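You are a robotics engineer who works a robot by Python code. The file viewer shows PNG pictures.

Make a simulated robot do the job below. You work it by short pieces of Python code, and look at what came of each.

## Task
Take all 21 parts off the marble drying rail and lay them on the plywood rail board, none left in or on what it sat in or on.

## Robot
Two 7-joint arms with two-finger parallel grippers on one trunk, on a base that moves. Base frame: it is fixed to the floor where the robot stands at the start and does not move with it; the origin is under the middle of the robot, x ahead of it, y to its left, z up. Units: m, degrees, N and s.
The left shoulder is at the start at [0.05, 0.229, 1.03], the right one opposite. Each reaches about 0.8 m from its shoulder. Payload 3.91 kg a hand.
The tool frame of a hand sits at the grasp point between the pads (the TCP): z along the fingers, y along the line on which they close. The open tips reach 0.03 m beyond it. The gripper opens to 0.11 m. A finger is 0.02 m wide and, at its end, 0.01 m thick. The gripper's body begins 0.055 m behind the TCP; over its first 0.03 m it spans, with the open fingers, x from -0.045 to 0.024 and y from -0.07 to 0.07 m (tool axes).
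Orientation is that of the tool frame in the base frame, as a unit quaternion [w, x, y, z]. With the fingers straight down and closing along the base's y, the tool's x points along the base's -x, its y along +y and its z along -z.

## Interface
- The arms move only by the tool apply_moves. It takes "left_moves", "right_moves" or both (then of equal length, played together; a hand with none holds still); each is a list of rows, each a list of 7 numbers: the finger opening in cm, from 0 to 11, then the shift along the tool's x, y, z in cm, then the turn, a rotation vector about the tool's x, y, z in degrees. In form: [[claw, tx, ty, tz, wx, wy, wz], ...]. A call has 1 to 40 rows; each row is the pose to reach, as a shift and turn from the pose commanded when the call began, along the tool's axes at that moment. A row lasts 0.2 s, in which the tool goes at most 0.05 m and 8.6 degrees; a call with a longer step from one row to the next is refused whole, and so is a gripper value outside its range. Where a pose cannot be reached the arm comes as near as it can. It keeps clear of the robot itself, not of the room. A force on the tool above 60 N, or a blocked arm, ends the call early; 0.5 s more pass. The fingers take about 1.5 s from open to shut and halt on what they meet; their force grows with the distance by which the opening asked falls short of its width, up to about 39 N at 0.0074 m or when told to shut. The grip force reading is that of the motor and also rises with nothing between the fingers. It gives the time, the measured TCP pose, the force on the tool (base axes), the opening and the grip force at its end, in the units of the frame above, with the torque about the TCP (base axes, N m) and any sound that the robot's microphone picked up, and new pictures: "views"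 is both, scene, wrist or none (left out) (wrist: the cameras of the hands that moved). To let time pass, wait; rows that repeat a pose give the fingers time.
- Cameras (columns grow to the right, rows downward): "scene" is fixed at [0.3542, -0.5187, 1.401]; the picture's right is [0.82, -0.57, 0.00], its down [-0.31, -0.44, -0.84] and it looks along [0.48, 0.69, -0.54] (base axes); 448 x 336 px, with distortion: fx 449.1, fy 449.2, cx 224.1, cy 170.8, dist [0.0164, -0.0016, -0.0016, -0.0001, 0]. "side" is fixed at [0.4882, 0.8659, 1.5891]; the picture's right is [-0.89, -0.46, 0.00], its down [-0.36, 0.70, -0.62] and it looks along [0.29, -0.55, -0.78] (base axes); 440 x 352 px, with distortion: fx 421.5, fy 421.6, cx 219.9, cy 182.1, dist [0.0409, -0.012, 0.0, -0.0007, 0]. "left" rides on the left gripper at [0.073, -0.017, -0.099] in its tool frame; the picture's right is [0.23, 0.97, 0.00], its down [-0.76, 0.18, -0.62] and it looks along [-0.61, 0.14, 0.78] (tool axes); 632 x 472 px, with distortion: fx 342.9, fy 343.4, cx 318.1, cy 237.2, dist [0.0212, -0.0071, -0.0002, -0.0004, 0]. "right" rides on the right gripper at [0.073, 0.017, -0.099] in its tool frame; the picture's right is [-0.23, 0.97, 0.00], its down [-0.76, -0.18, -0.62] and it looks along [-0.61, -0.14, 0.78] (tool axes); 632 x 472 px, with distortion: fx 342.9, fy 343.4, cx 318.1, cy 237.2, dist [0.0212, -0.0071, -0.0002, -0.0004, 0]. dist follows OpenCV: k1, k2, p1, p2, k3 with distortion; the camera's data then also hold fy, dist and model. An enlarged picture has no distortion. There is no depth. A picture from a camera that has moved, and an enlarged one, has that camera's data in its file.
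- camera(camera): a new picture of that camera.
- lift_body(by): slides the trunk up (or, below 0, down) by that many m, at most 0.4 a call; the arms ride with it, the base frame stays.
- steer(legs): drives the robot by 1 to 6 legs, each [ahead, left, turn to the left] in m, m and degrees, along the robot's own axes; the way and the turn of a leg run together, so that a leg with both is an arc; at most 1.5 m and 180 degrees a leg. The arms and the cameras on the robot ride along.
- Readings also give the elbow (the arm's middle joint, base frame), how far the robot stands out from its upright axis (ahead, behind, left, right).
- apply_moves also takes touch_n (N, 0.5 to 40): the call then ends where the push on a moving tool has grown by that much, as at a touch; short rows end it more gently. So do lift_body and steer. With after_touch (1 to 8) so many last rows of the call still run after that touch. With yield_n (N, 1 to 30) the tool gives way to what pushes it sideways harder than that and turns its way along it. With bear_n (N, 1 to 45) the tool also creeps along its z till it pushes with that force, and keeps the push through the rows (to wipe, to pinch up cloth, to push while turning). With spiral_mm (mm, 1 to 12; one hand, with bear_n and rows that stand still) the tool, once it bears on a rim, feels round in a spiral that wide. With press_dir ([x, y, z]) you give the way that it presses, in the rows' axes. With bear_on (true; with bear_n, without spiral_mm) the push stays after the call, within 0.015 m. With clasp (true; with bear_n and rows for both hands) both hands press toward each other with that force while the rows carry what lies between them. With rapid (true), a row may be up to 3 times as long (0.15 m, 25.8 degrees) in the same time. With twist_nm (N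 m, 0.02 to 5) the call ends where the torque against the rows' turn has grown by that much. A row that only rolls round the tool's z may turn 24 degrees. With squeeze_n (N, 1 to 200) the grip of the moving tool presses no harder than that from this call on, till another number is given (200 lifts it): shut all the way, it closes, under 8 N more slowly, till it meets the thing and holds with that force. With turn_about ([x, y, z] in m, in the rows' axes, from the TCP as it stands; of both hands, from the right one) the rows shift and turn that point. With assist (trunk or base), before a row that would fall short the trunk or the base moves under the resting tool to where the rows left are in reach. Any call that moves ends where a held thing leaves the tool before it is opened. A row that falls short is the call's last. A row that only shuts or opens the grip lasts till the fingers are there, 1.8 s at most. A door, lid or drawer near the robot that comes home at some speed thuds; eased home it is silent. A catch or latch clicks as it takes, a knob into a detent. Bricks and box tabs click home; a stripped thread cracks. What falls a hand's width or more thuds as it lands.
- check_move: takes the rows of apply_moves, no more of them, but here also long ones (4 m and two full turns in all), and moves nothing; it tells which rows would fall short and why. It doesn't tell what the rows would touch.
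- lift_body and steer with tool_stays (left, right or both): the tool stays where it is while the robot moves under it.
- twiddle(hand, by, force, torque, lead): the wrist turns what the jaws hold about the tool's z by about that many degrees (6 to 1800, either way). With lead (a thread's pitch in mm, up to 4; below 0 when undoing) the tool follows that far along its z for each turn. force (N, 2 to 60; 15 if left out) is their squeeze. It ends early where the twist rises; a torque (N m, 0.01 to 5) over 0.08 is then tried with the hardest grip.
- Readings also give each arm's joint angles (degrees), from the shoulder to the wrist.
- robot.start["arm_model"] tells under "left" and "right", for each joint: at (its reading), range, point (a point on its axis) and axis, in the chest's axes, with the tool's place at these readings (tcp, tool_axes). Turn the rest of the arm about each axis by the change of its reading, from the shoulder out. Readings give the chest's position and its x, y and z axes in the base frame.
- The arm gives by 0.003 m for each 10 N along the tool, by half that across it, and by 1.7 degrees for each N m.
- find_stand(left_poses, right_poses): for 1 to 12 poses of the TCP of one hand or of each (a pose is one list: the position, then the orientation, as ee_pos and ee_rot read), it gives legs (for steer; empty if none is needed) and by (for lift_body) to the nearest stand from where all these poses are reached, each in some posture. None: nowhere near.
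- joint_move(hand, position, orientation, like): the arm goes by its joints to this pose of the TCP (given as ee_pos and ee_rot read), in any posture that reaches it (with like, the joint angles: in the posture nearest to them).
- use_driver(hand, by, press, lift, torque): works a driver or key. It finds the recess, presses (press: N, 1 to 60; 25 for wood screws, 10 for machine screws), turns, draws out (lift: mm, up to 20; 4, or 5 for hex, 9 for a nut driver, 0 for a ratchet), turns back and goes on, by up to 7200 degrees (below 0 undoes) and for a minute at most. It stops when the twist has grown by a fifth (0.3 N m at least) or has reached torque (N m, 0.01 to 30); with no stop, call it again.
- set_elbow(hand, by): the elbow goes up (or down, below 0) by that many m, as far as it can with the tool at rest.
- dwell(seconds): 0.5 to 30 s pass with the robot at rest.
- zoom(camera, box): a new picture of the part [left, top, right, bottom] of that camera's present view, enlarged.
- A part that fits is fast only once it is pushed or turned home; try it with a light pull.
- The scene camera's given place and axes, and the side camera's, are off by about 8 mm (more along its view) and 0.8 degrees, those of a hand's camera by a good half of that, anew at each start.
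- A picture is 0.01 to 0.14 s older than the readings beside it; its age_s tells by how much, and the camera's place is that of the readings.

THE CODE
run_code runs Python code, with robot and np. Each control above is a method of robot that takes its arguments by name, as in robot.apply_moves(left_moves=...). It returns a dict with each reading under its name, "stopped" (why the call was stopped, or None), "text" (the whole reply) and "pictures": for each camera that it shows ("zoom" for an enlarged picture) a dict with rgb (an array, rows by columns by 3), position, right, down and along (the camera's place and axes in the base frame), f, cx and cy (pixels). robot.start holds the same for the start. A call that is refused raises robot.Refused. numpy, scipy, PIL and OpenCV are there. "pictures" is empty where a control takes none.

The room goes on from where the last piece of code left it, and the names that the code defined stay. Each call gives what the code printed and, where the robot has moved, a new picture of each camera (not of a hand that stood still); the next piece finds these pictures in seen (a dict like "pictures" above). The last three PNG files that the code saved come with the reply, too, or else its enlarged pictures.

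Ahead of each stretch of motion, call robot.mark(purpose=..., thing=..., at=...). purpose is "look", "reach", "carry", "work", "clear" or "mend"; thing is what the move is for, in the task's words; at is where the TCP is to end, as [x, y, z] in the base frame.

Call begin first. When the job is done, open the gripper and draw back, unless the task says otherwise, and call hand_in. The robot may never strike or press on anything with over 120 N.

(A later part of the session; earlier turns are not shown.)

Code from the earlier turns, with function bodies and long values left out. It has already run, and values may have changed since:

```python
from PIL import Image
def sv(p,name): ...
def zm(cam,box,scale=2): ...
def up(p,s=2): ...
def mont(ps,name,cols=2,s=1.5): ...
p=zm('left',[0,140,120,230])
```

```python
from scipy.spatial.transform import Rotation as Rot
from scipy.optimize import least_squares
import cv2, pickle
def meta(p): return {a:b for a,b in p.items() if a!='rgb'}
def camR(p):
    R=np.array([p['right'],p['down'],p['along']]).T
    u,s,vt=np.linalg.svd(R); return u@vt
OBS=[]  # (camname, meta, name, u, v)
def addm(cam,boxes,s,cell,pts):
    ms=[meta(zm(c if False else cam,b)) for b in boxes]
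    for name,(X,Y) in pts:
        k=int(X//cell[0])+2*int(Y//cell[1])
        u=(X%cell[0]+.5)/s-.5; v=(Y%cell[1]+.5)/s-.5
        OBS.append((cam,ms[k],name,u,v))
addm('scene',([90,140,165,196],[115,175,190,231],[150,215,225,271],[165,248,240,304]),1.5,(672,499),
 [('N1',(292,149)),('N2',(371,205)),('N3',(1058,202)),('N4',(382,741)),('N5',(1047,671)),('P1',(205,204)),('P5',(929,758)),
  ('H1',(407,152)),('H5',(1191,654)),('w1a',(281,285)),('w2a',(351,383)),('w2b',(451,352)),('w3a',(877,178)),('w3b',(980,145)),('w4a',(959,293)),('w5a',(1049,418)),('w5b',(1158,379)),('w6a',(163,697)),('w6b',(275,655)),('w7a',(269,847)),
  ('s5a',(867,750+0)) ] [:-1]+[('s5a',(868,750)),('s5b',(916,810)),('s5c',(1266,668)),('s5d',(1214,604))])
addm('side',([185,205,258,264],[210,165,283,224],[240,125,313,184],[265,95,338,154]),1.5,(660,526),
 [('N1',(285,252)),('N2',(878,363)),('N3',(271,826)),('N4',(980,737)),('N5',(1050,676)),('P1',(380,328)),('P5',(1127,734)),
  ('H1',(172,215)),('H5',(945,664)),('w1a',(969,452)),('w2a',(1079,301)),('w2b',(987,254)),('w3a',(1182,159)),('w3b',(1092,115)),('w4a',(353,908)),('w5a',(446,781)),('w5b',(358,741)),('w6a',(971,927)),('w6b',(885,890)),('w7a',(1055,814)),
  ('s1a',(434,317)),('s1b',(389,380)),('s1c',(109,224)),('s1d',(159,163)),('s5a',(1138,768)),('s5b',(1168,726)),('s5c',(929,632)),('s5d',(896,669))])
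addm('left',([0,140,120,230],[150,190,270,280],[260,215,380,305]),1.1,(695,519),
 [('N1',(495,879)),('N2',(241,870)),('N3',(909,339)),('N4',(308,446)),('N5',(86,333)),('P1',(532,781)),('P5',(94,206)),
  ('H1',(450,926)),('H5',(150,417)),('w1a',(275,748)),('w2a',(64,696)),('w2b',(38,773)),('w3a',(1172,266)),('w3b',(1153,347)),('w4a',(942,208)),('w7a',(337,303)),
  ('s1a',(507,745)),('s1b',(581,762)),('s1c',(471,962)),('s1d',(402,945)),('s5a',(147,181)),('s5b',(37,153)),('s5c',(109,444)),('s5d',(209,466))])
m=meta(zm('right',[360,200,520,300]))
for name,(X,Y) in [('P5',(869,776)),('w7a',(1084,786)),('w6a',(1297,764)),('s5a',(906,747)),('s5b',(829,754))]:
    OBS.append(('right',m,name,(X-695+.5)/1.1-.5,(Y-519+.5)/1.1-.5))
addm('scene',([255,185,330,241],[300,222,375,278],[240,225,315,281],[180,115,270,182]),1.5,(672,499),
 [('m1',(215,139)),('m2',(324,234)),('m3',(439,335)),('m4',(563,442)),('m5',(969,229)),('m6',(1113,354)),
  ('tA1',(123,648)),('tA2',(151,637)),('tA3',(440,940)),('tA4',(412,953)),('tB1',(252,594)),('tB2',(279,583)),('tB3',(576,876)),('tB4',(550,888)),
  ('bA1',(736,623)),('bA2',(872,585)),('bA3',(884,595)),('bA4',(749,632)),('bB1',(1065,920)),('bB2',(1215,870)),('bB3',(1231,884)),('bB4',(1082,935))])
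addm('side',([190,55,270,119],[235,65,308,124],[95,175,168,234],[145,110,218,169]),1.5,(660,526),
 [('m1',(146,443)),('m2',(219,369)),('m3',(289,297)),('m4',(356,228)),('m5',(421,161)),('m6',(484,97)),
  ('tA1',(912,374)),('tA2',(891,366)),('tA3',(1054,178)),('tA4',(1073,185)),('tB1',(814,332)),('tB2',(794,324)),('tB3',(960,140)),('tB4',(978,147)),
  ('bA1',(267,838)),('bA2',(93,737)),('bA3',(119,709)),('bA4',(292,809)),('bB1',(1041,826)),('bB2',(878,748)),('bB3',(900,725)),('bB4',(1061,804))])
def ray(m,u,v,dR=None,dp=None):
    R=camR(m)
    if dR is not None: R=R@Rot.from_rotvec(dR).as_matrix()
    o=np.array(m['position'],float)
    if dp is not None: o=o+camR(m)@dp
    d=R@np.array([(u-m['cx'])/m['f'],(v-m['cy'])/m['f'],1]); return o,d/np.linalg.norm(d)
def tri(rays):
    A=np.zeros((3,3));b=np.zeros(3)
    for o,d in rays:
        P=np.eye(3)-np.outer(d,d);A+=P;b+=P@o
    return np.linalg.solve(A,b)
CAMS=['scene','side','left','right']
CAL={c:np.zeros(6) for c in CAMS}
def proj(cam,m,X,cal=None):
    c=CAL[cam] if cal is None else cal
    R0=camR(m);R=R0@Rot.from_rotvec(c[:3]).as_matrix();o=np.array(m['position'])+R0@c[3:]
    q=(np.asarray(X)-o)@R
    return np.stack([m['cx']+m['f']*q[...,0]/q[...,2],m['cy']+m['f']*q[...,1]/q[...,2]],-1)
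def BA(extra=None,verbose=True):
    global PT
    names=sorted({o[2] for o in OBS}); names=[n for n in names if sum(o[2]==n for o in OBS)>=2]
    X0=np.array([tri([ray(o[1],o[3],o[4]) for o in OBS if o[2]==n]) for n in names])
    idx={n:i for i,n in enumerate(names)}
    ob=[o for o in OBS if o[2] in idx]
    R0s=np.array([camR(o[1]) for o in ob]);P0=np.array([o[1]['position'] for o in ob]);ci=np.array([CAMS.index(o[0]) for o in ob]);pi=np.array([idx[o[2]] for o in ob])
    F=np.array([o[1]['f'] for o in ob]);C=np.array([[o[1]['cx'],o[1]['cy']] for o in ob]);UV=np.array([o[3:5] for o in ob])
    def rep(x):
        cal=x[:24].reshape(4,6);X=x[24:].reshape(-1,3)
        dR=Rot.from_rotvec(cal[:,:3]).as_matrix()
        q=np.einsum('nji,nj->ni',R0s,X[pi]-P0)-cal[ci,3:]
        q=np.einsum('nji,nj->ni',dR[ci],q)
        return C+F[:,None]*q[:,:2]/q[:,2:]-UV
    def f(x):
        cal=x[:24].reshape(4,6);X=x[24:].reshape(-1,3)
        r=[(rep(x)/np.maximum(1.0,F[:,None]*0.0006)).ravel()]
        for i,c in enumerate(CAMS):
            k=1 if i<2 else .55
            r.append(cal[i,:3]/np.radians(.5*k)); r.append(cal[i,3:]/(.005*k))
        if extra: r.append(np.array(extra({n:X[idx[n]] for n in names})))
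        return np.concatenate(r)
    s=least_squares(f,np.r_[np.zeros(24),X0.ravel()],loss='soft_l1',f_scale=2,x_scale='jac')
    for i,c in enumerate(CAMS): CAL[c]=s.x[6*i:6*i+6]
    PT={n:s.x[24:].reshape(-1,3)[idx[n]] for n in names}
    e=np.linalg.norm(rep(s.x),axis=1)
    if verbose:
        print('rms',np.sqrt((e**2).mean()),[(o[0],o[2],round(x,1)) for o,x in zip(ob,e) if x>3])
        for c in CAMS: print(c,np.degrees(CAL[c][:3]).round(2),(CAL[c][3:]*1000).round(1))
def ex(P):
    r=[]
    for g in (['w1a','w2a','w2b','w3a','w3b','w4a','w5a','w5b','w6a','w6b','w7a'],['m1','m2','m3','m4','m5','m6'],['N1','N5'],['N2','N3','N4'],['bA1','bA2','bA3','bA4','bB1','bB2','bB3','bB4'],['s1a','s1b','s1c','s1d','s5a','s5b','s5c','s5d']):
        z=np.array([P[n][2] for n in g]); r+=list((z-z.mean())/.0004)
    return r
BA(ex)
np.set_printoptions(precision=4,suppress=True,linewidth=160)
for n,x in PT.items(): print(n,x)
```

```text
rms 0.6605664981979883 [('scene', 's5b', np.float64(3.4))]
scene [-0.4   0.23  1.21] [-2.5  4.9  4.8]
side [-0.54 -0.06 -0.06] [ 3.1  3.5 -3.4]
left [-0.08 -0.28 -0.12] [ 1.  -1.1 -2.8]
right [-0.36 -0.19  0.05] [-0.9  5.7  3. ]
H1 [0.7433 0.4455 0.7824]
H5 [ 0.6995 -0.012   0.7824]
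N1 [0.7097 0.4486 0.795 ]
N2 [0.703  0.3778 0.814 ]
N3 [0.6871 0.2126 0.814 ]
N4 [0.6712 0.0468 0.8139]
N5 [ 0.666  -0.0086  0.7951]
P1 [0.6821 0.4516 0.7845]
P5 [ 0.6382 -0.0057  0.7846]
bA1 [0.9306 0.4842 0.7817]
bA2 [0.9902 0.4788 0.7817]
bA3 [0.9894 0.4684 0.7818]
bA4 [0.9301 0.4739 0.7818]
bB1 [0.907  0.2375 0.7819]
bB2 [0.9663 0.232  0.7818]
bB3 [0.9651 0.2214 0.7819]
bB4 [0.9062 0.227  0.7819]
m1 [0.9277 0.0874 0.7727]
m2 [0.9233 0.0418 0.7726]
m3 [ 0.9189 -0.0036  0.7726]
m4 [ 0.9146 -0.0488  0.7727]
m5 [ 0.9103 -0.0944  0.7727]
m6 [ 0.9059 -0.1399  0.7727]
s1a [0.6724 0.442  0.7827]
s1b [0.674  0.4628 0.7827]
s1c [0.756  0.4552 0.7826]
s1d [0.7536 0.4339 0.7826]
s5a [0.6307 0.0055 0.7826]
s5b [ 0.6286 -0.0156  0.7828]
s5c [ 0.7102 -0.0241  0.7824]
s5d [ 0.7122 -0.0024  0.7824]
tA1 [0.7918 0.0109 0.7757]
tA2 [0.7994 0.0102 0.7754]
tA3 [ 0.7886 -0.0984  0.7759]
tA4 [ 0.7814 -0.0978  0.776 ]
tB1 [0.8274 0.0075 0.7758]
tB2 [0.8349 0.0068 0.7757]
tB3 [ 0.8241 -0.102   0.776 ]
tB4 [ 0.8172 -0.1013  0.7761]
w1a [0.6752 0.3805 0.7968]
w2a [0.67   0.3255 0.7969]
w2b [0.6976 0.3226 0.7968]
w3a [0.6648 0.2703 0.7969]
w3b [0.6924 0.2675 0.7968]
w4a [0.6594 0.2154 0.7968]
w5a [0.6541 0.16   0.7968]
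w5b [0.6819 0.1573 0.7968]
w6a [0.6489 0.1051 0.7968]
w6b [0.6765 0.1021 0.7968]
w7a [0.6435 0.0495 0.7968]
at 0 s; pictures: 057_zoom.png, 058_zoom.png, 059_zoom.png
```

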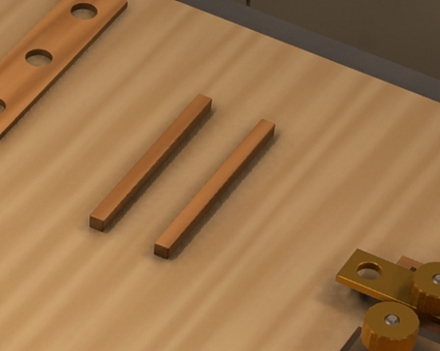

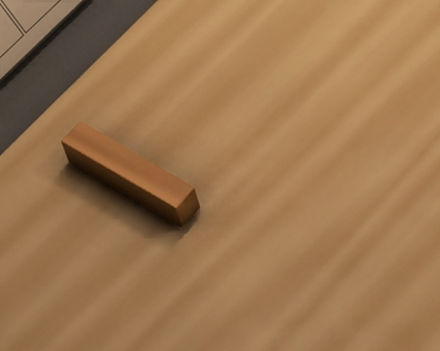

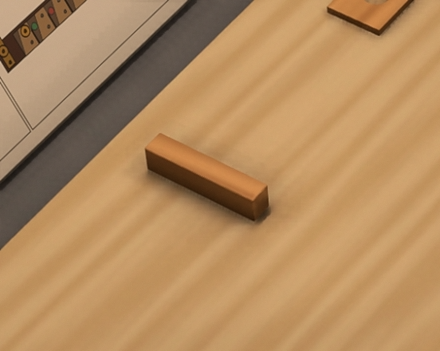

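```python
def frame():
    global O,EU,EV,YAW
    d=PT['N1']-PT['N5']; d[2]=0; EU=d/np.linalg.norm(d); EV=np.array([EU[1],-EU[0],0.]); O=PT['N3'].copy(); O[2]=0
    YAW=np.degrees(np.arctan2(EV[1],EV[0]))
frame()
def W(v,u,z): return O+EV*v+EU*u+np.array([0,0,z])
def L(X): X=np.asarray(X); return np.array([(X-O)@EV,(X-O)@EU,X[2]])
print(YAW)
for n,x in PT.items(): print(n,(L(x)*1000).round(1),end='; ')
def full_px(cam,X,base=None):
    m=base or meta(robot.camera(camera=cam)['pictures'][cam]); return proj(cam,m,X)
SZ={'scene':(448,336),'side':(440,352),'left':(632,472),'right':(632,472)}
def zoom_at(cam,Xs,minw=None,base=None):
    q=full_px(cam,np.atleast_2d(Xs),base); Wd,Hd=SZ[cam]
    c=(q.min(0)+q.max(0))/2; w=max((q.max(0)-q.min(0))[0],(q.max(0)-q.min(0))[1]*Wd/Hd,minw or Wd/6); h=w*Hd/Wd
    w=min(w,Wd);h=min(h,Hd)
    l=np.clip(c[0]-w/2,0,Wd-w);t=np.clip(c[1]-h/2,0,Hd-h)
    return zm(cam,[int(l),int(t),int(l+w),int(t+h)])
def ortho(cam,v0,v1,u0,u1,z,res=0.0002,grid=0.01,p=None,gain=1.3):
    # picture: right = -u (toward robot's right), up = +v (away from robot)
    if p is None: p=zoom_at(cam,[W(v,u,z) for v in (v0,v1) for u in (u0,u1)])
    us=np.arange(u1,u0,-res);vs=np.arange(v1,v0,-res)
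    UU,VV=np.meshgrid(us,vs)
    X=O+VV[...,None]*EV+UU[...,None]*EU+np.array([0,0,z])
    q=proj(cam,meta(p),X).astype(np.float32)
    im=cv2.remap(p['rgb'],q[...,0],q[...,1],cv2.INTER_CUBIC)
    im=np.clip(im*gain,0,255).astype(np.uint8)
    if grid:
        for u in np.arange(np.ceil(u0/grid)*grid,u1,grid):
            x=int(round((u1-u)/res)); cv2.line(im,(x,0),(x,8),(0,255,255),1); cv2.putText(im,str(int(round(u*1000))),(x-10,20),0,.35,(0,255,255),1)
            for v in np.arange(np.ceil(v0/grid)*grid,v1,grid):
                cv2.circle(im,(x,int(round((v1-v)/res))),1,(0,255,255),-1)
        for v in np.arange(np.ceil(v0/grid)*grid,v1,grid):
            y=int(round((v1-v)/res)); cv2.putText(im,str(int(round(v*1000))),(2,y+4),0,.35,(0,255,255),1)
    return {'rgb':im}
mont([ortho(c,-.06,.05,a,a+.13,0.7968) for a in (.13,-.065,-.24) for c in ('side','scene')],'a.png',s=1)
mont([ortho(c,-.06,.05,a,a+.13,0.7998) for a in (.13,-.065,-.24) for c in ('left',)],'b.png',s=1)
mont([ortho(c,-.15,.38,-.48,.48,0.768,res=.001,grid=.05) for c in ('side','scene')],'c.png',s=1,cols=1)
```

```text
-5.463998298604846
H1 [ 33.7 237.2 782.4]; H5 [  33.7 -222.4  782.4]; N1 [  0.  237.1 795. ]; N2 [  0.1 166.  814. ]; N3 [  0.   0. 814.]; N4 [  -0.  -166.5  813.9]; N5 [   0.  -222.2  795.1]; P1 [-27.8 237.5 784.5]; P5 [ -27.9 -222.   784.6]; bA1 [216.5 293.6 781.7]; bA2 [276.4 293.9 781.7]; bA3 [276.5 283.5 781.8]; bA4 [217.  283.2 781.8]; bB1 [216.5  45.8 781.9]; bB2 [276.1  46.  781.8]; bB3 [275.9  35.3 781.9]; bB4 [216.8  35.3 781.9]; m1 [ 251.5 -101.7  772.7]; m2 [ 251.4 -147.5  772.6]; m3 [ 251.3 -193.1  772.6]; m4 [ 251.4 -238.5  772.7]; m5 [ 251.4 -284.3  772.7]; m6 [ 251.4 -330.   772.7]; s1a [-36.5 227.  782.7]; s1b [-36.9 247.9 782.7]; s1c [ 45.5 248.1 782.6]; s1d [ 45.1 226.6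 782.6]; s5a [ -36.4 -211.5  782.6]; s5b [ -36.5 -232.7  782.8]; s5c [  45.5 -233.3  782.4]; s5d [  45.5 -211.6  782.4]; tA1 [ 123.5 -190.7  775.7]; tA2 [ 131.1 -190.7  775.4]; tA3 [ 130.7 -299.9  775.9]; tA4 [ 123.5 -299.9  776. ]; tB1 [ 159.2 -190.8  775.8]; tB2 [ 166.7 -190.8  775.7]; tB3 [ 166.3 -300.1  776. ]; tB4 [ 159.4 -300.   776.1]; w1a [-27.8 166.  796.8]; w2a [-27.7 110.8 796.9]; w2b [ -0.  110.6 796.8]; w3a [-27.7  55.4 796.9]; w3b [  0.   55.2 796.8]; w4a [-27.8   0.2 796.8]; w5a [-27.8 -55.5 796.8]; w5b [  0.1 -55.5 796.8]; w6a [ -27.8 -110.6  796.8]; w6b [  -0.  -111.   796.8]; w7a [ -27.9 -166.5  796.8];
at 0 s; pictures: a.png, b.png, c.png
```

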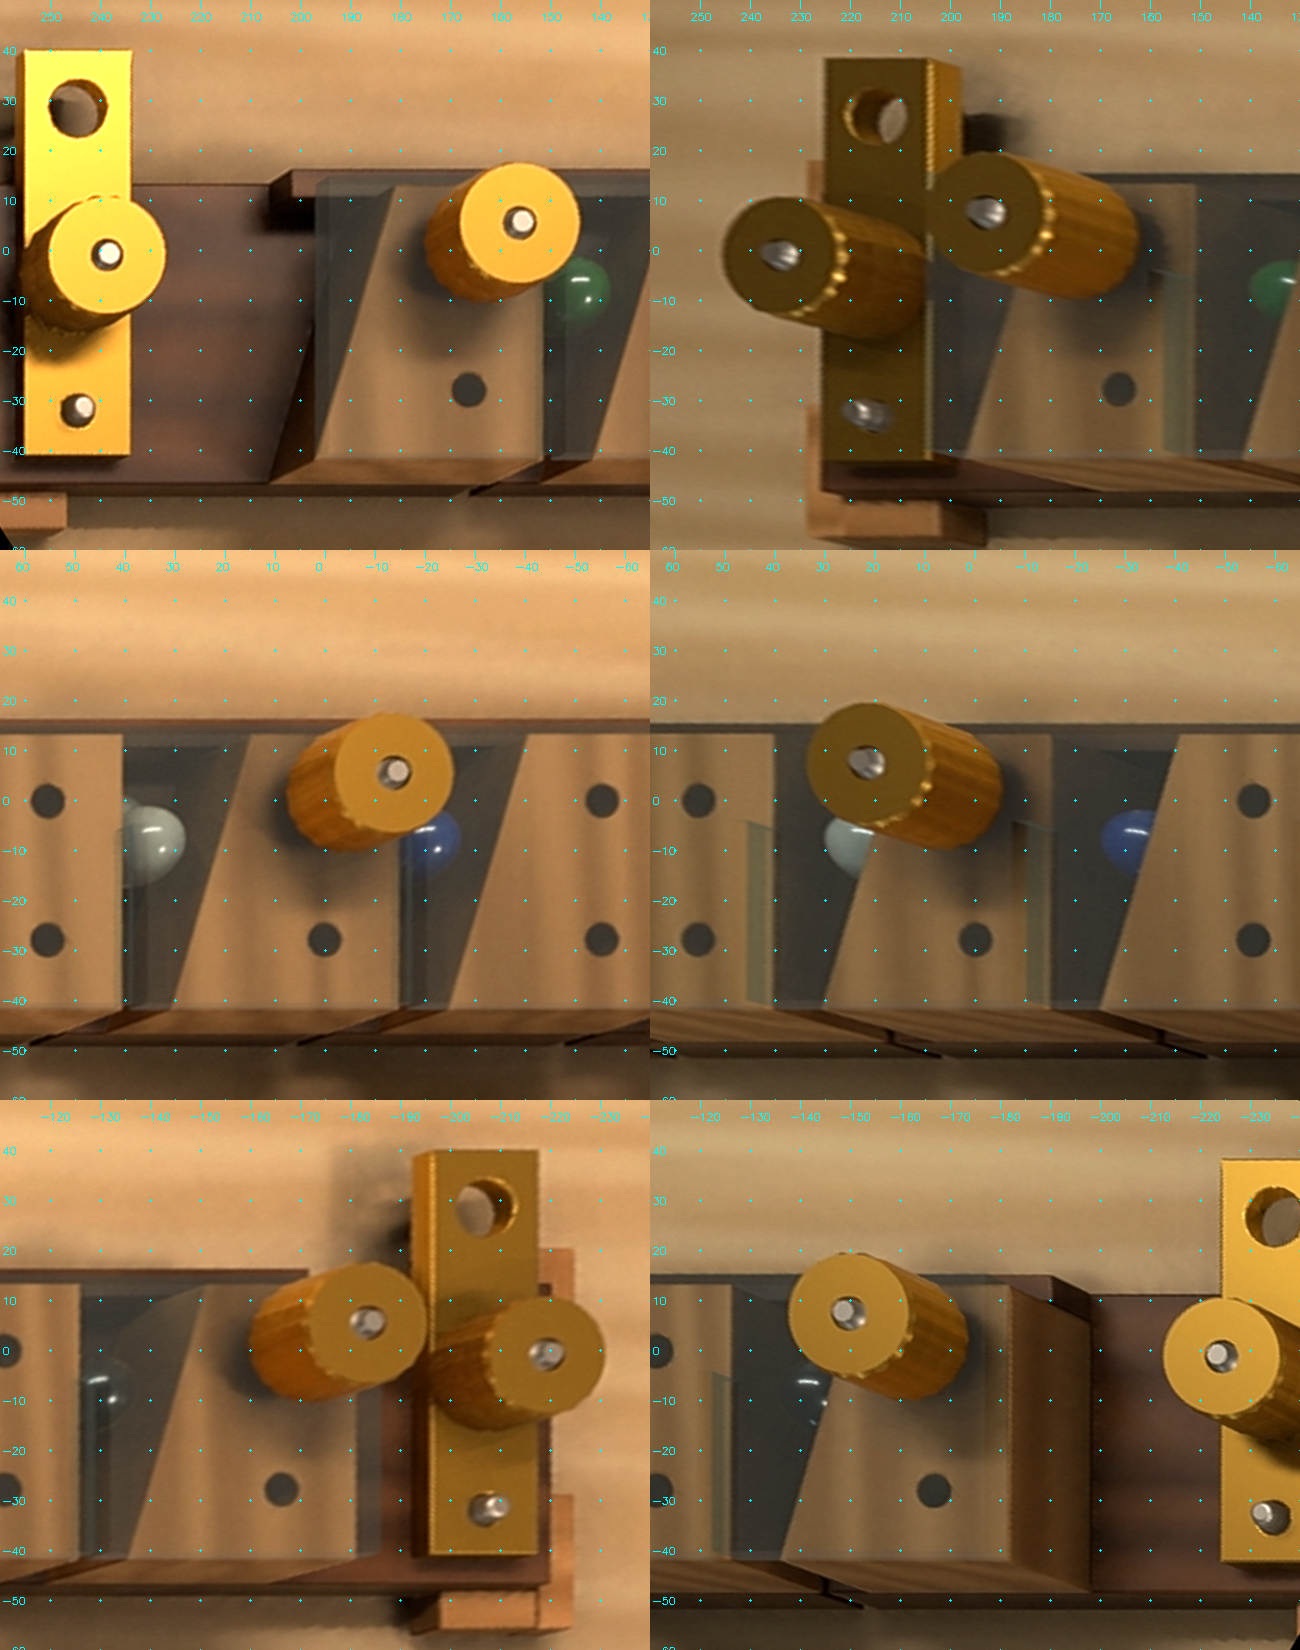

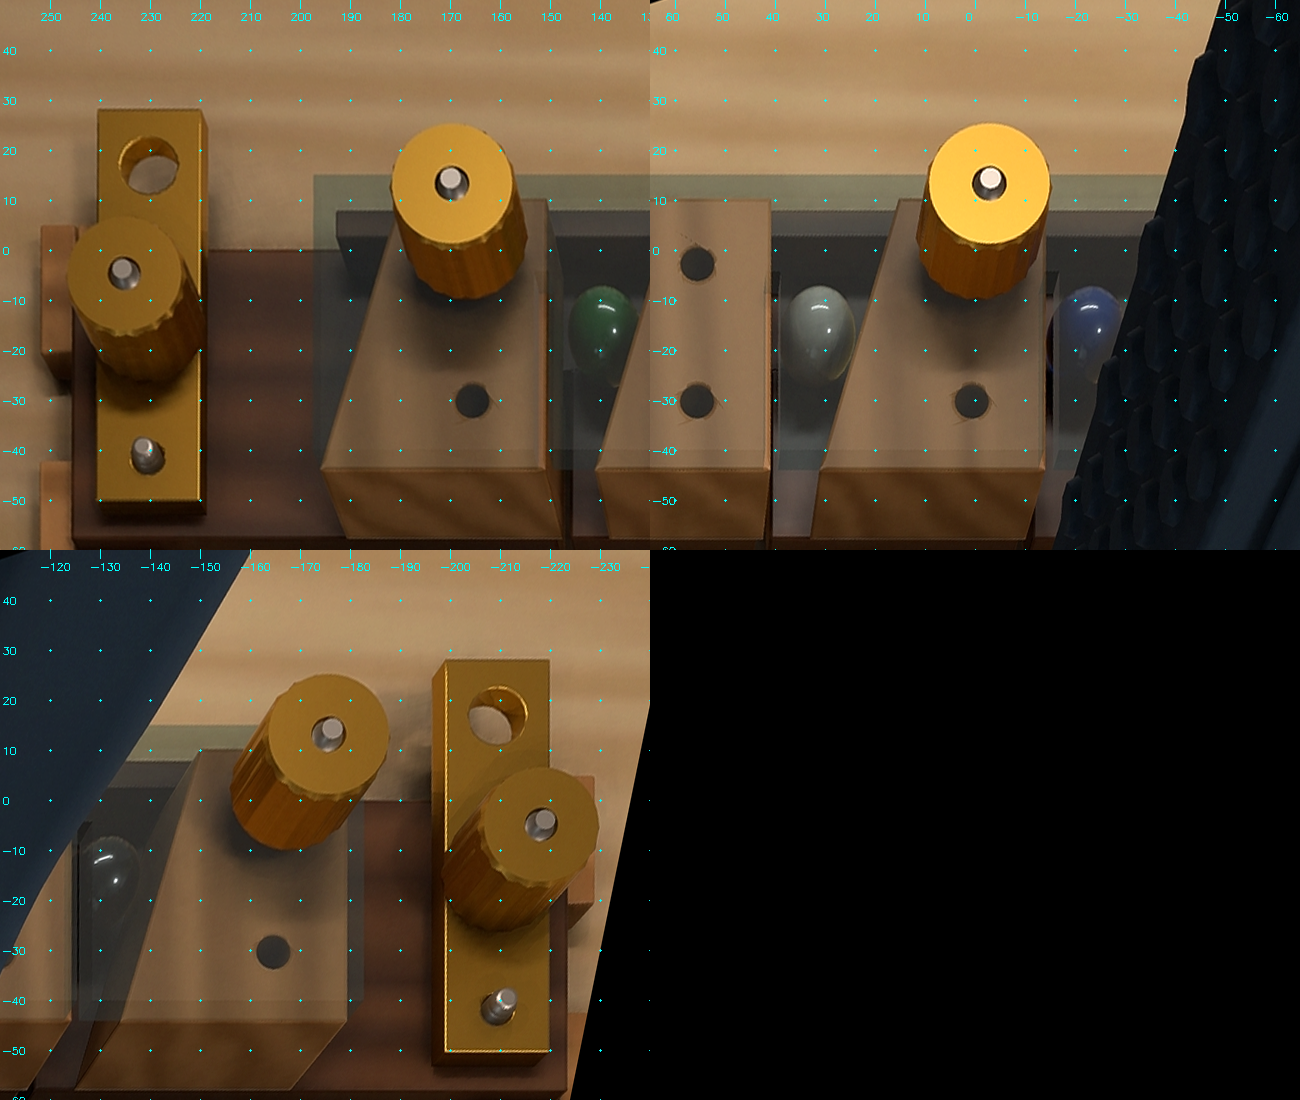

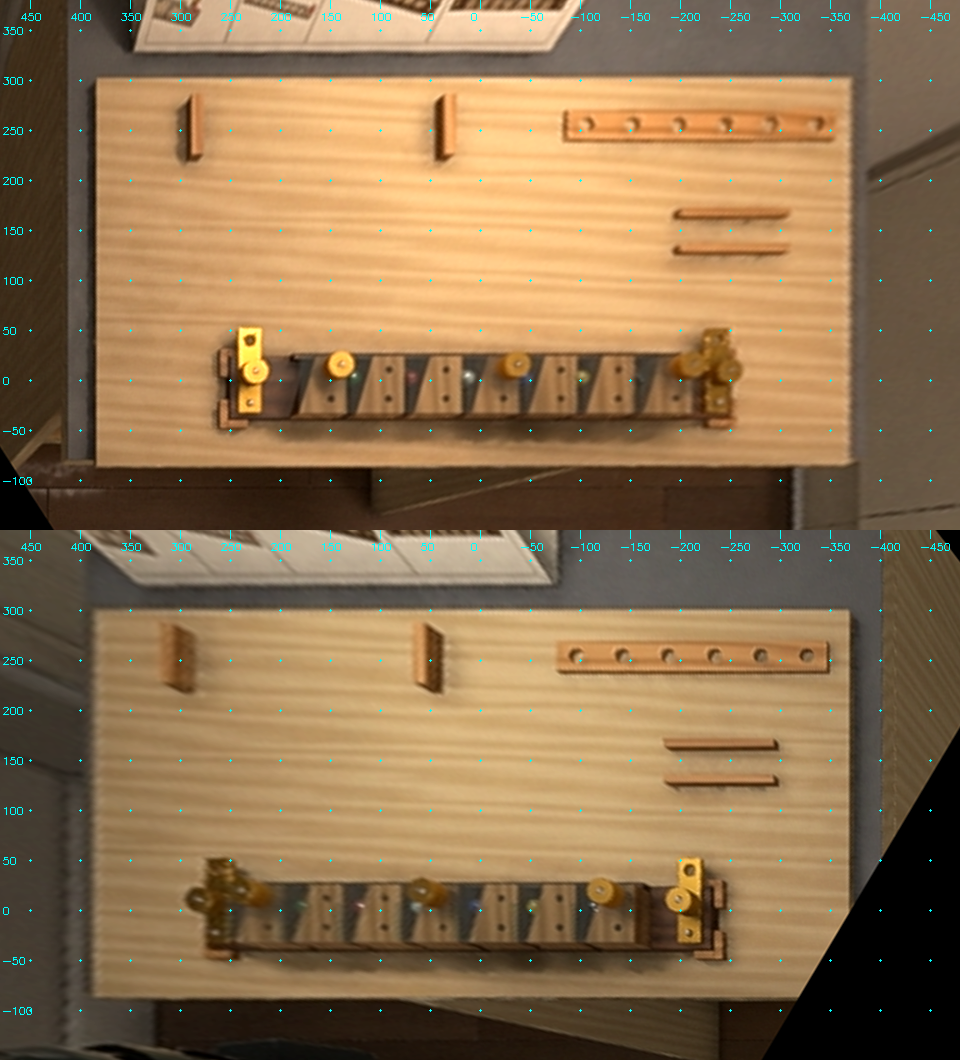

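```python
def undist(m,u,v):
    if 'dist' not in m: return u,v
    K=np.array([[m['f'],0,m['cx']],[0,m.get('fy',m['f']),m['cy']],[0,0,1]])
    q=cv2.undistortPoints(np.array([[[u,v]]],float),K,np.array(m['dist']))[0,0]
    return m['cx']+m['f']*q[0],m['cy']+m['f']*q[1]
def cray(cam,m,u,v):
    u,v=undist(m,u,v); return ray(m,u,v,CAL[cam][:3],CAL[cam][3:])
def onz(cam,m,u,v,z):
    o,d=cray(cam,m,u,v); return o+d*(z-o[2])/d[2]
S=robot.start['pictures']
for c,uv in [('left',(378,120)),('left',(135,33)),('right',(299,92)),('right',(573,48)),('side',(301,225))]:
    X=onz(c,S[c],*uv,0); print(c,X,L(X))
def Rt(yaw,tilt=0,az=None):
    # yaw: about world z from the start orientation (closing along y); tilt: fingertips lean toward azimuth az
    R=Rot.from_euler('z',yaw,degrees=True)*Rot.from_quat([0,1,0,0])
    if tilt:
        a=np.radians(YAW if az is None else az); R=Rot.from_rotvec(np.radians(tilt)*np.array([np.sin(a),-np.cos(a),0]))*R
    return R
def q_(R): x,y,z,w=R.as_quat(); return [w,x,y,z]
def R_(q): return Rot.from_quat([q[1],q[2],q[3],q[0]])
def pose(X,R): return [float(a) for a in list(X)+q_(R)]
print(Rt(YAW,20).apply([0,0,1]))
for tl in (0,20):
  r=robot.find_stand(left_poses=[pose(W(0,.237,.816),Rt(YAW)),pose(W(-.014,.166,.82),Rt(YAW-90)),pose(W(-.014,.007,.83),Rt(YAW-90)),pose(W(.18,.15,.80),Rt(YAW-90)),pose(W(.1,.33,.80),Rt(YAW))],
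   right_poses=[pose(W(0,-.222,.816),Rt(YAW)),pose(W(-.014,-.055,.82),Rt(YAW+90)),pose(W(0,.143,.81),Rt(YAW,tl)),pose(W(.251,-.102,.80),Rt(YAW,tl)),pose(W(.251,-.33,.80),Rt(YAW,tl))])
  print(r['text'])
print(L(np.zeros(3)))
mont([zm('side',[300,0,440,352]),zm('scene',[0,80,200,336])],'a.png',s=1.5)
```

```text
left [0.7121 0.6138 0.    ] [-0.0133  0.4018  0.    ]
left [ 0.6314 -0.1722  0.    ] [-0.0188 -0.3883  0.    ]
right [ 0.6416 -0.1703  0.    ] [-0.0088 -0.3855  0.    ]
right [0.7101 0.6175 0.    ] [-0.0156  0.4053  0.    ]
side [ 0.6242 -0.1811  0.    ] [-0.0252 -0.3979  0.    ]
[ 0.3405 -0.0326 -0.9397]
legs: [[0.375, 0.225, 0.0]]
by: 0.0
legs: [[0.375, 0.225, 0.0]]
by: 0.0
[-0.6637 -0.277   0.    ]
at 0 s; pictures: scene, side, a.png
```

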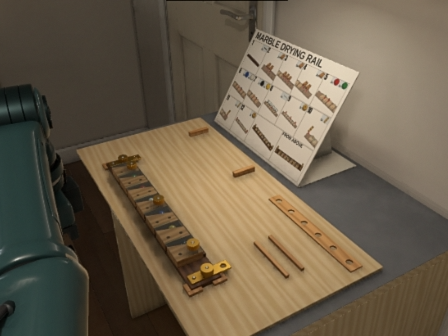

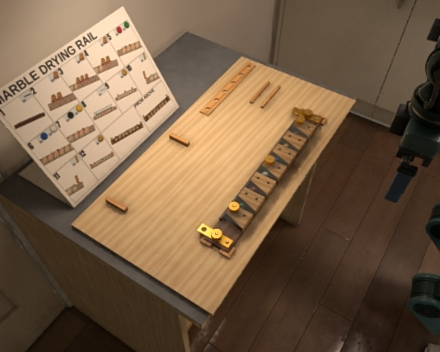

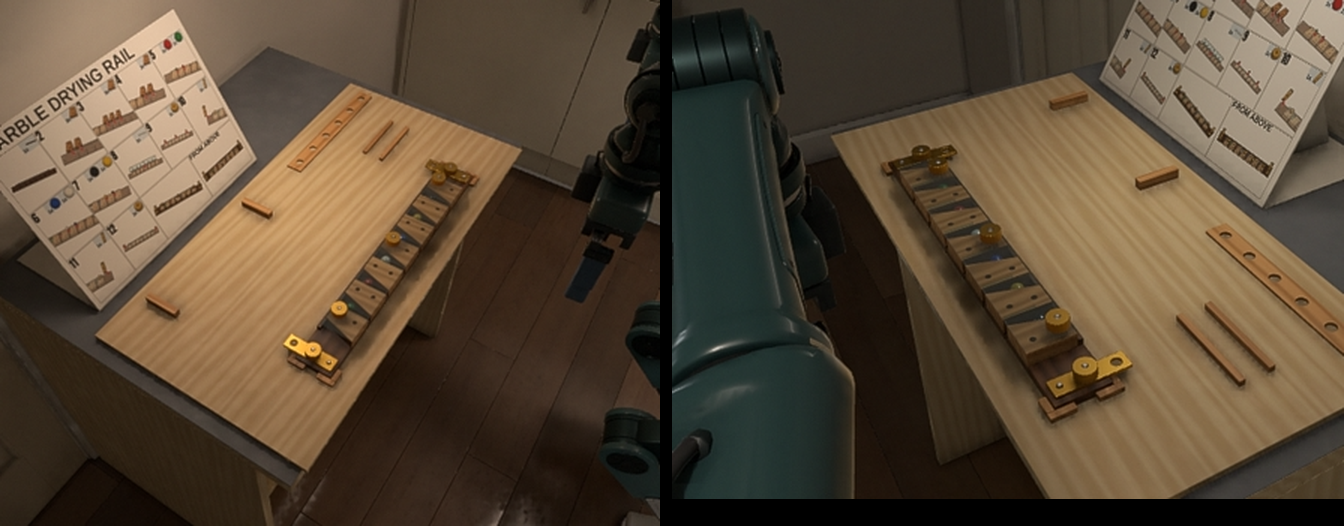

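```python
AM=robot.start['arm_model']
def fk(h,q):
    m=AM[h]; R=np.eye(3); t=np.zeros(3); pts=[]
    for i in range(7):
        p=np.array(m['point'][i]); a=np.array(m['axis'][i]); a=a/np.linalg.norm(a)
        pts.append(R@p+t)
        Ri=Rot.from_rotvec(a*np.radians(q[i]-m['at'][i])).as_matrix()
        t=R@(p-Ri@p)+t; R=R@Ri
    return R@np.array(m['tcp'])+t, R@np.array(m['tool_axes']).T, pts
for h in ('left','right'):
    q=list(AM[h]['at'])
    for e in (2,15,30,45):
        q[3]=e; p=fk(h,q)[2]; print(h,e,np.linalg.norm(p[5]-p[1]))
print(onz('side',S['side'],425,345,0),onz('side',S['side'],425,345,0.25))
mont([zm('side',[367,294,440,352]),zm('side',[330,140,440,228])],'a.png',s=1.5)
```

```text
left 2 0.6105579653066148
left 15 0.6099563904451513
left 30 0.5995262437440588
left 45 0.5788410040338358
right 2 0.6105692668364768
right 15 0.6099707774315902
right 30 0.5995439572372206
right 45 0.5788617393343547
[0.0449 0.0933 0.    ] [0.1138 0.2153 0.25  ]
at 0 s; pictures: a.png
```

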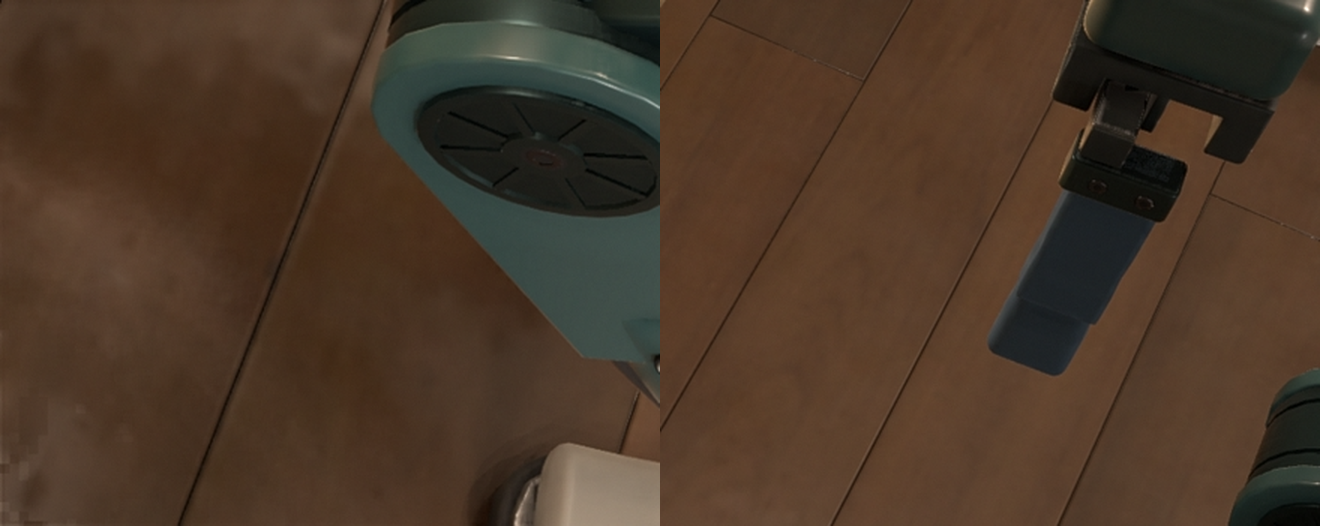

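```python
ST=dict(robot.start)
def upd(r):
    for k,v in r.items():
        if k not in('pictures','text'): ST[k]=v
    return r
tgt=W(-.34,-.01,0); print(tgt)
d=Rot.from_euler('z',-YAW/2,degrees=True).apply(tgt)
robot.mark(purpose='reach',thing='marble drying rail',at=[float(a) for a in W(.07,-.065,1.003)])
r=upd(robot.steer(legs=[[float(d[0]),float(d[1]),float(YAW)]]))
print(r['text'])
```

```text
[0.3477 0.235  0.    ]
t: 2.9
left_ee_pos: [0.7979, 0.5412, 1.0756]
left_ee_rot: [0.0, 0.042, 0.999, 0.0]
left_contact_force: [0.4, -0.6, 0.2]
left_moment: [-0.03, -0.02, 0.01]
left_gripper_width: 0.1103
left_grip_force: 0.1
left_joint angles: [-20.5, 132.5, 34.9, 92.2, 129.7, -94.7, 24.6]
left_elbow: [0.532, 0.6759, 1.2311]
right_ee_pos: [0.76, 0.15, 1.0044]
right_ee_rot: [0.0, 0.042, 0.999, 0.001]
right_contact_force: [0.7, 0.2, 0.1]
right_moment: [0.02, 0.0, 0.01]
right_gripper_width: 0.1101
right_grip_force: 0.0
right_joint angles: [106.7, 23.2, -80.4, 96.9, -72.4, 103.7, -102.8]
right_elbow: [0.652, -0.1197, 1.1163]
trunk travel left (down, up): [-0.25, 0.253]
robot x, y, heading: [0.3557, 0.2409, -5.0]
stands out: [0.464, 0.295, 0.523, 0.394]
chest position: [0.3523, 0.2382, 1.0302]
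chest axes: [[0.9964, -0.0846, 0.0004], [0.0846, 0.9964, 0.0002], [-0.0004, -0.0002, 1.0]]
at 3 s; pictures: scene, right, left, side
```

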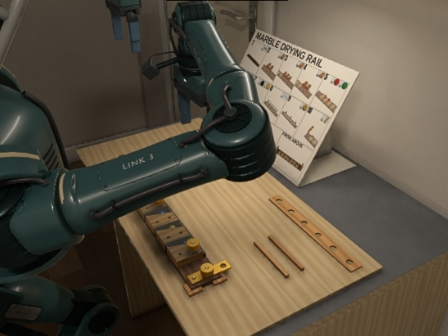

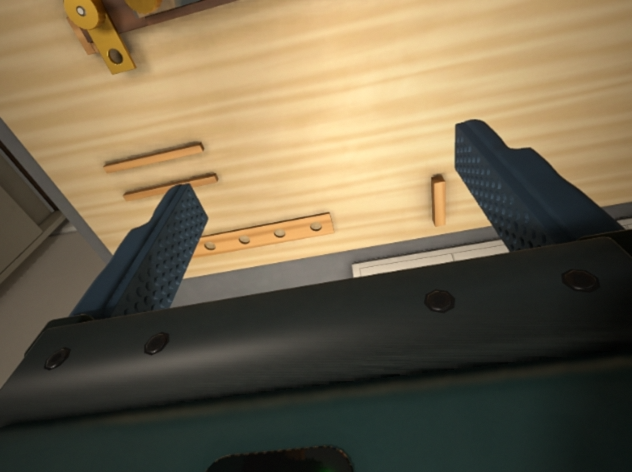

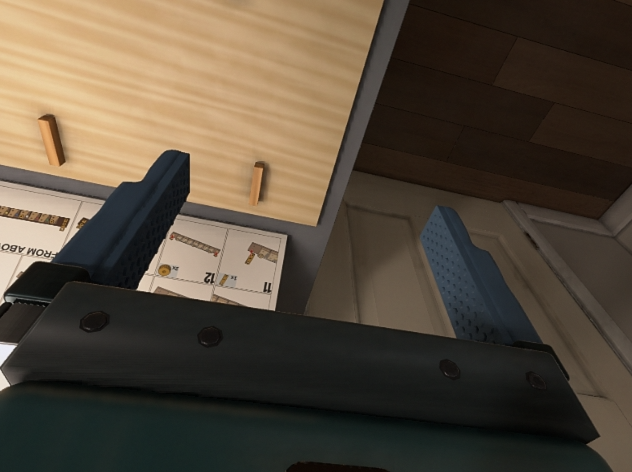

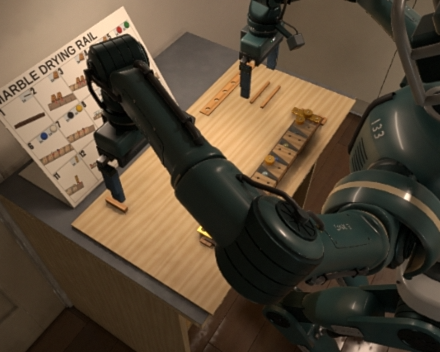

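```python
VIEW={}
def overlay(cam,p,names=None,s=1):
    im=p['rgb'].copy()
    for n in (names or PT):
        q=proj(cam,meta(p),PT[n])
        if 0<=q[0]<im.shape[1] and 0<=q[1]<im.shape[0]:
            cv2.drawMarker(im,(int(round(q[0])),int(round(q[1]))),(0,255,255),cv2.MARKER_CROSS,5,1); cv2.putText(im,n,(int(q[0])+4,int(q[1])-4),0,.35,(0,255,255),1)
    return {'rgb':im}
Z=[('right',zm('right',[50,0,156,79])),('right',zm('right',[95,120,235,225])),('right',zm('right',[195,180,345,292])),('right',zm('right',[385,160,491,239])),('left',zm('left',[0,100,106,179])),('left',zm('left',[205,145,311,224]))]
mont([overlay(c,p) for c,p in Z],'a.png',s=1)
```

```text
at 3 s; pictures: a.png
```

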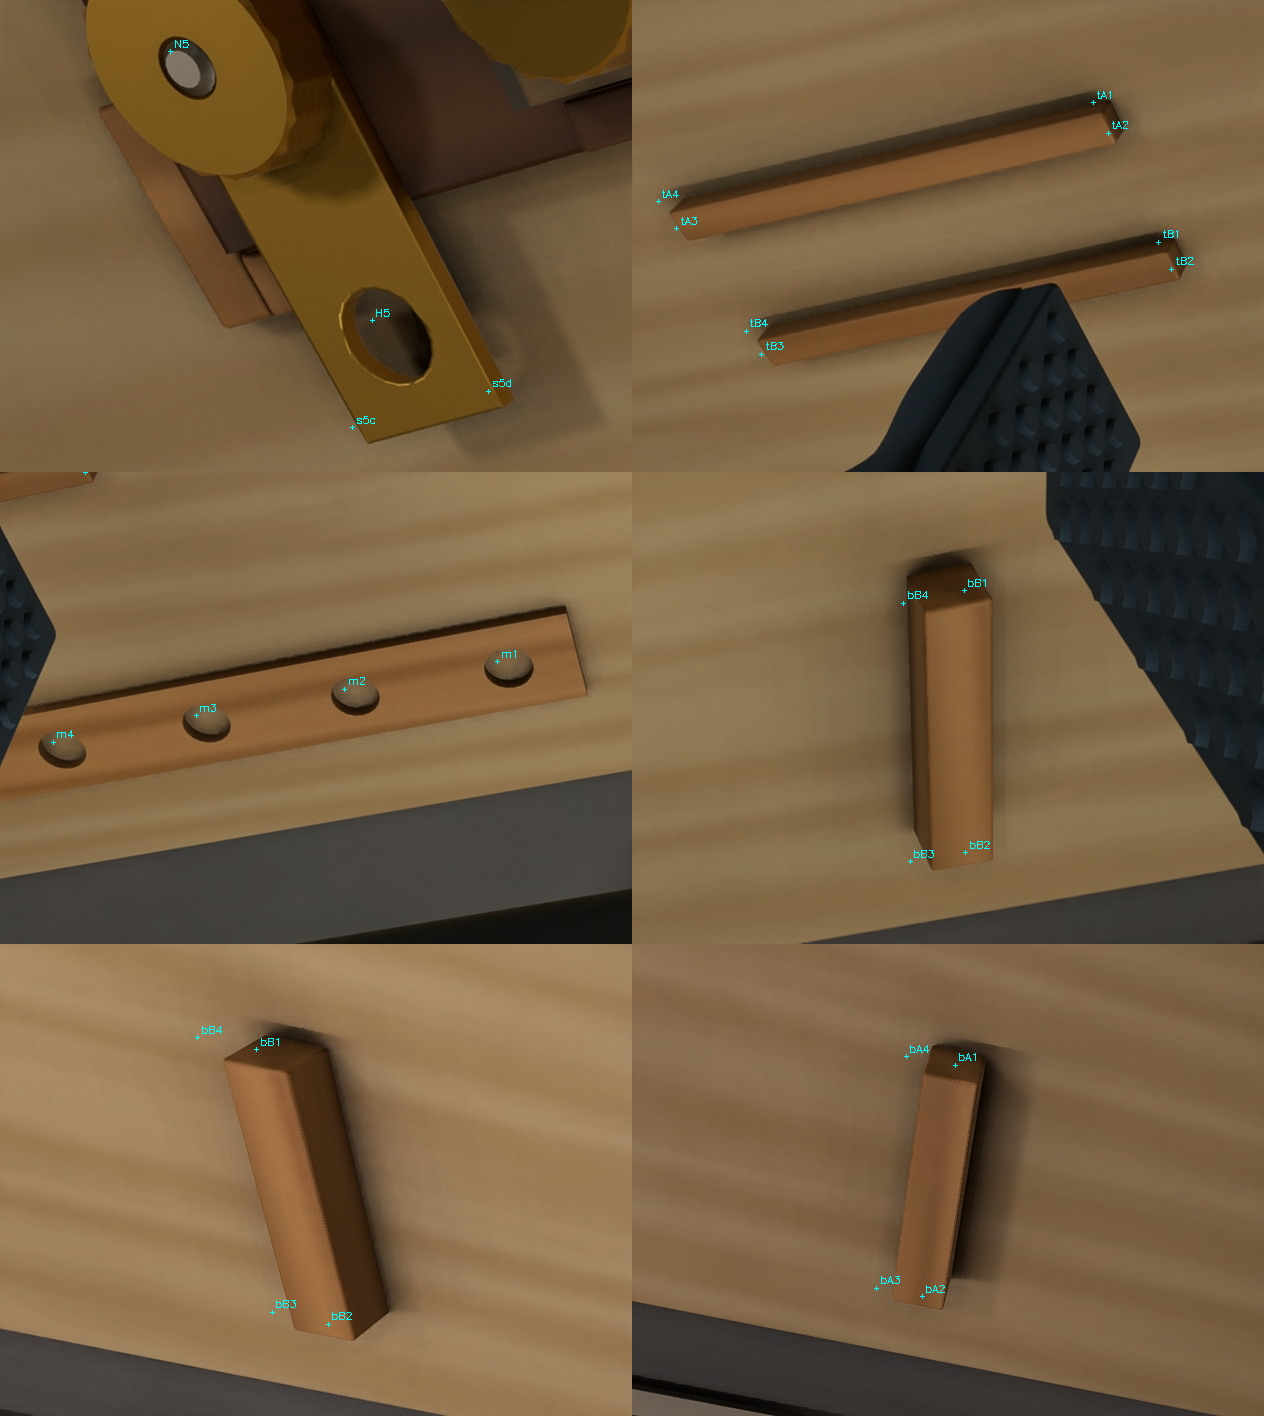

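```python
def addz(Z,pts,cols=2,cell=(632,472),s=1):
    for name,(X,Y) in pts:
        k=int(X//cell[0])+cols*int(Y//cell[1])
        OBS.append((Z[k][0],meta(Z[k][1]),name,(X%cell[0]+.5)/s-.5,(Y%cell[1]+.5)/s-.5))
addz(Z,[('N5',(182,69)),('H5',(386,336)),('s5c',(368,443)),('s5d',(503,407)),('tA1',(1103,112)),('tA2',(1117,142)),('tA3',(689,240)),('tA4',(670,212)),('tB1',(1167,251)),('tB2',(1180,279)),('tB3',(775,366)),('tB4',(758,341)),
 ('m1',(509,667)),('m2',(355,696)),('m3',(207,723)),('m4',(62,749)),('bB1',(991,598)),('bB4',(926,611)),('bB2',(992,859)),('bB3',(932,870)),
 ('bB4',(225,1060)),('bB1',(288,1072)),('bB2',(353,1340)),('bB3',(295,1329)),('bA4',(924,1074)),('bA1',(976,1083)),('bA2',(943,1309)),('bA3',(893,1300))])
ZF=[('right',zm('right',[130,165,236,244])),('right',zm('right',[430,105,536,184])),('left',zm('left',[115,135,221,214])),('left',zm('left',[395,190,501,269]))]
def toolR(h): return R_(ST[h+'_ee_rot'])
def toolpts(h,pts): return np.array(ST[h+'_ee_pos'])+toolR(h).apply(pts)
ims=[]
for c,p in ZF:
    im=np.clip(p['rgb']*1.5,0,255).astype(np.uint8)
    for sy in (-1,1):
        P=toolpts(c,[[-.01,sy*.055,.0],[-.01,sy*.055,.03],[.01,sy*.055,.03],[.01,sy*.055,0.],[.01,sy*.055,.03],[.01,sy*.065,.03],[.01,sy*.065,0]])
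        q=proj(c,meta(p),P,np.zeros(6))
        cv2.polylines(im,[q.round().astype(np.int32)],False,(255,255,0),1)
    ims.append({'rgb':im})
mont(ims,'a.png',s=1)
```

```text
at 3 s; pictures: a.png
```

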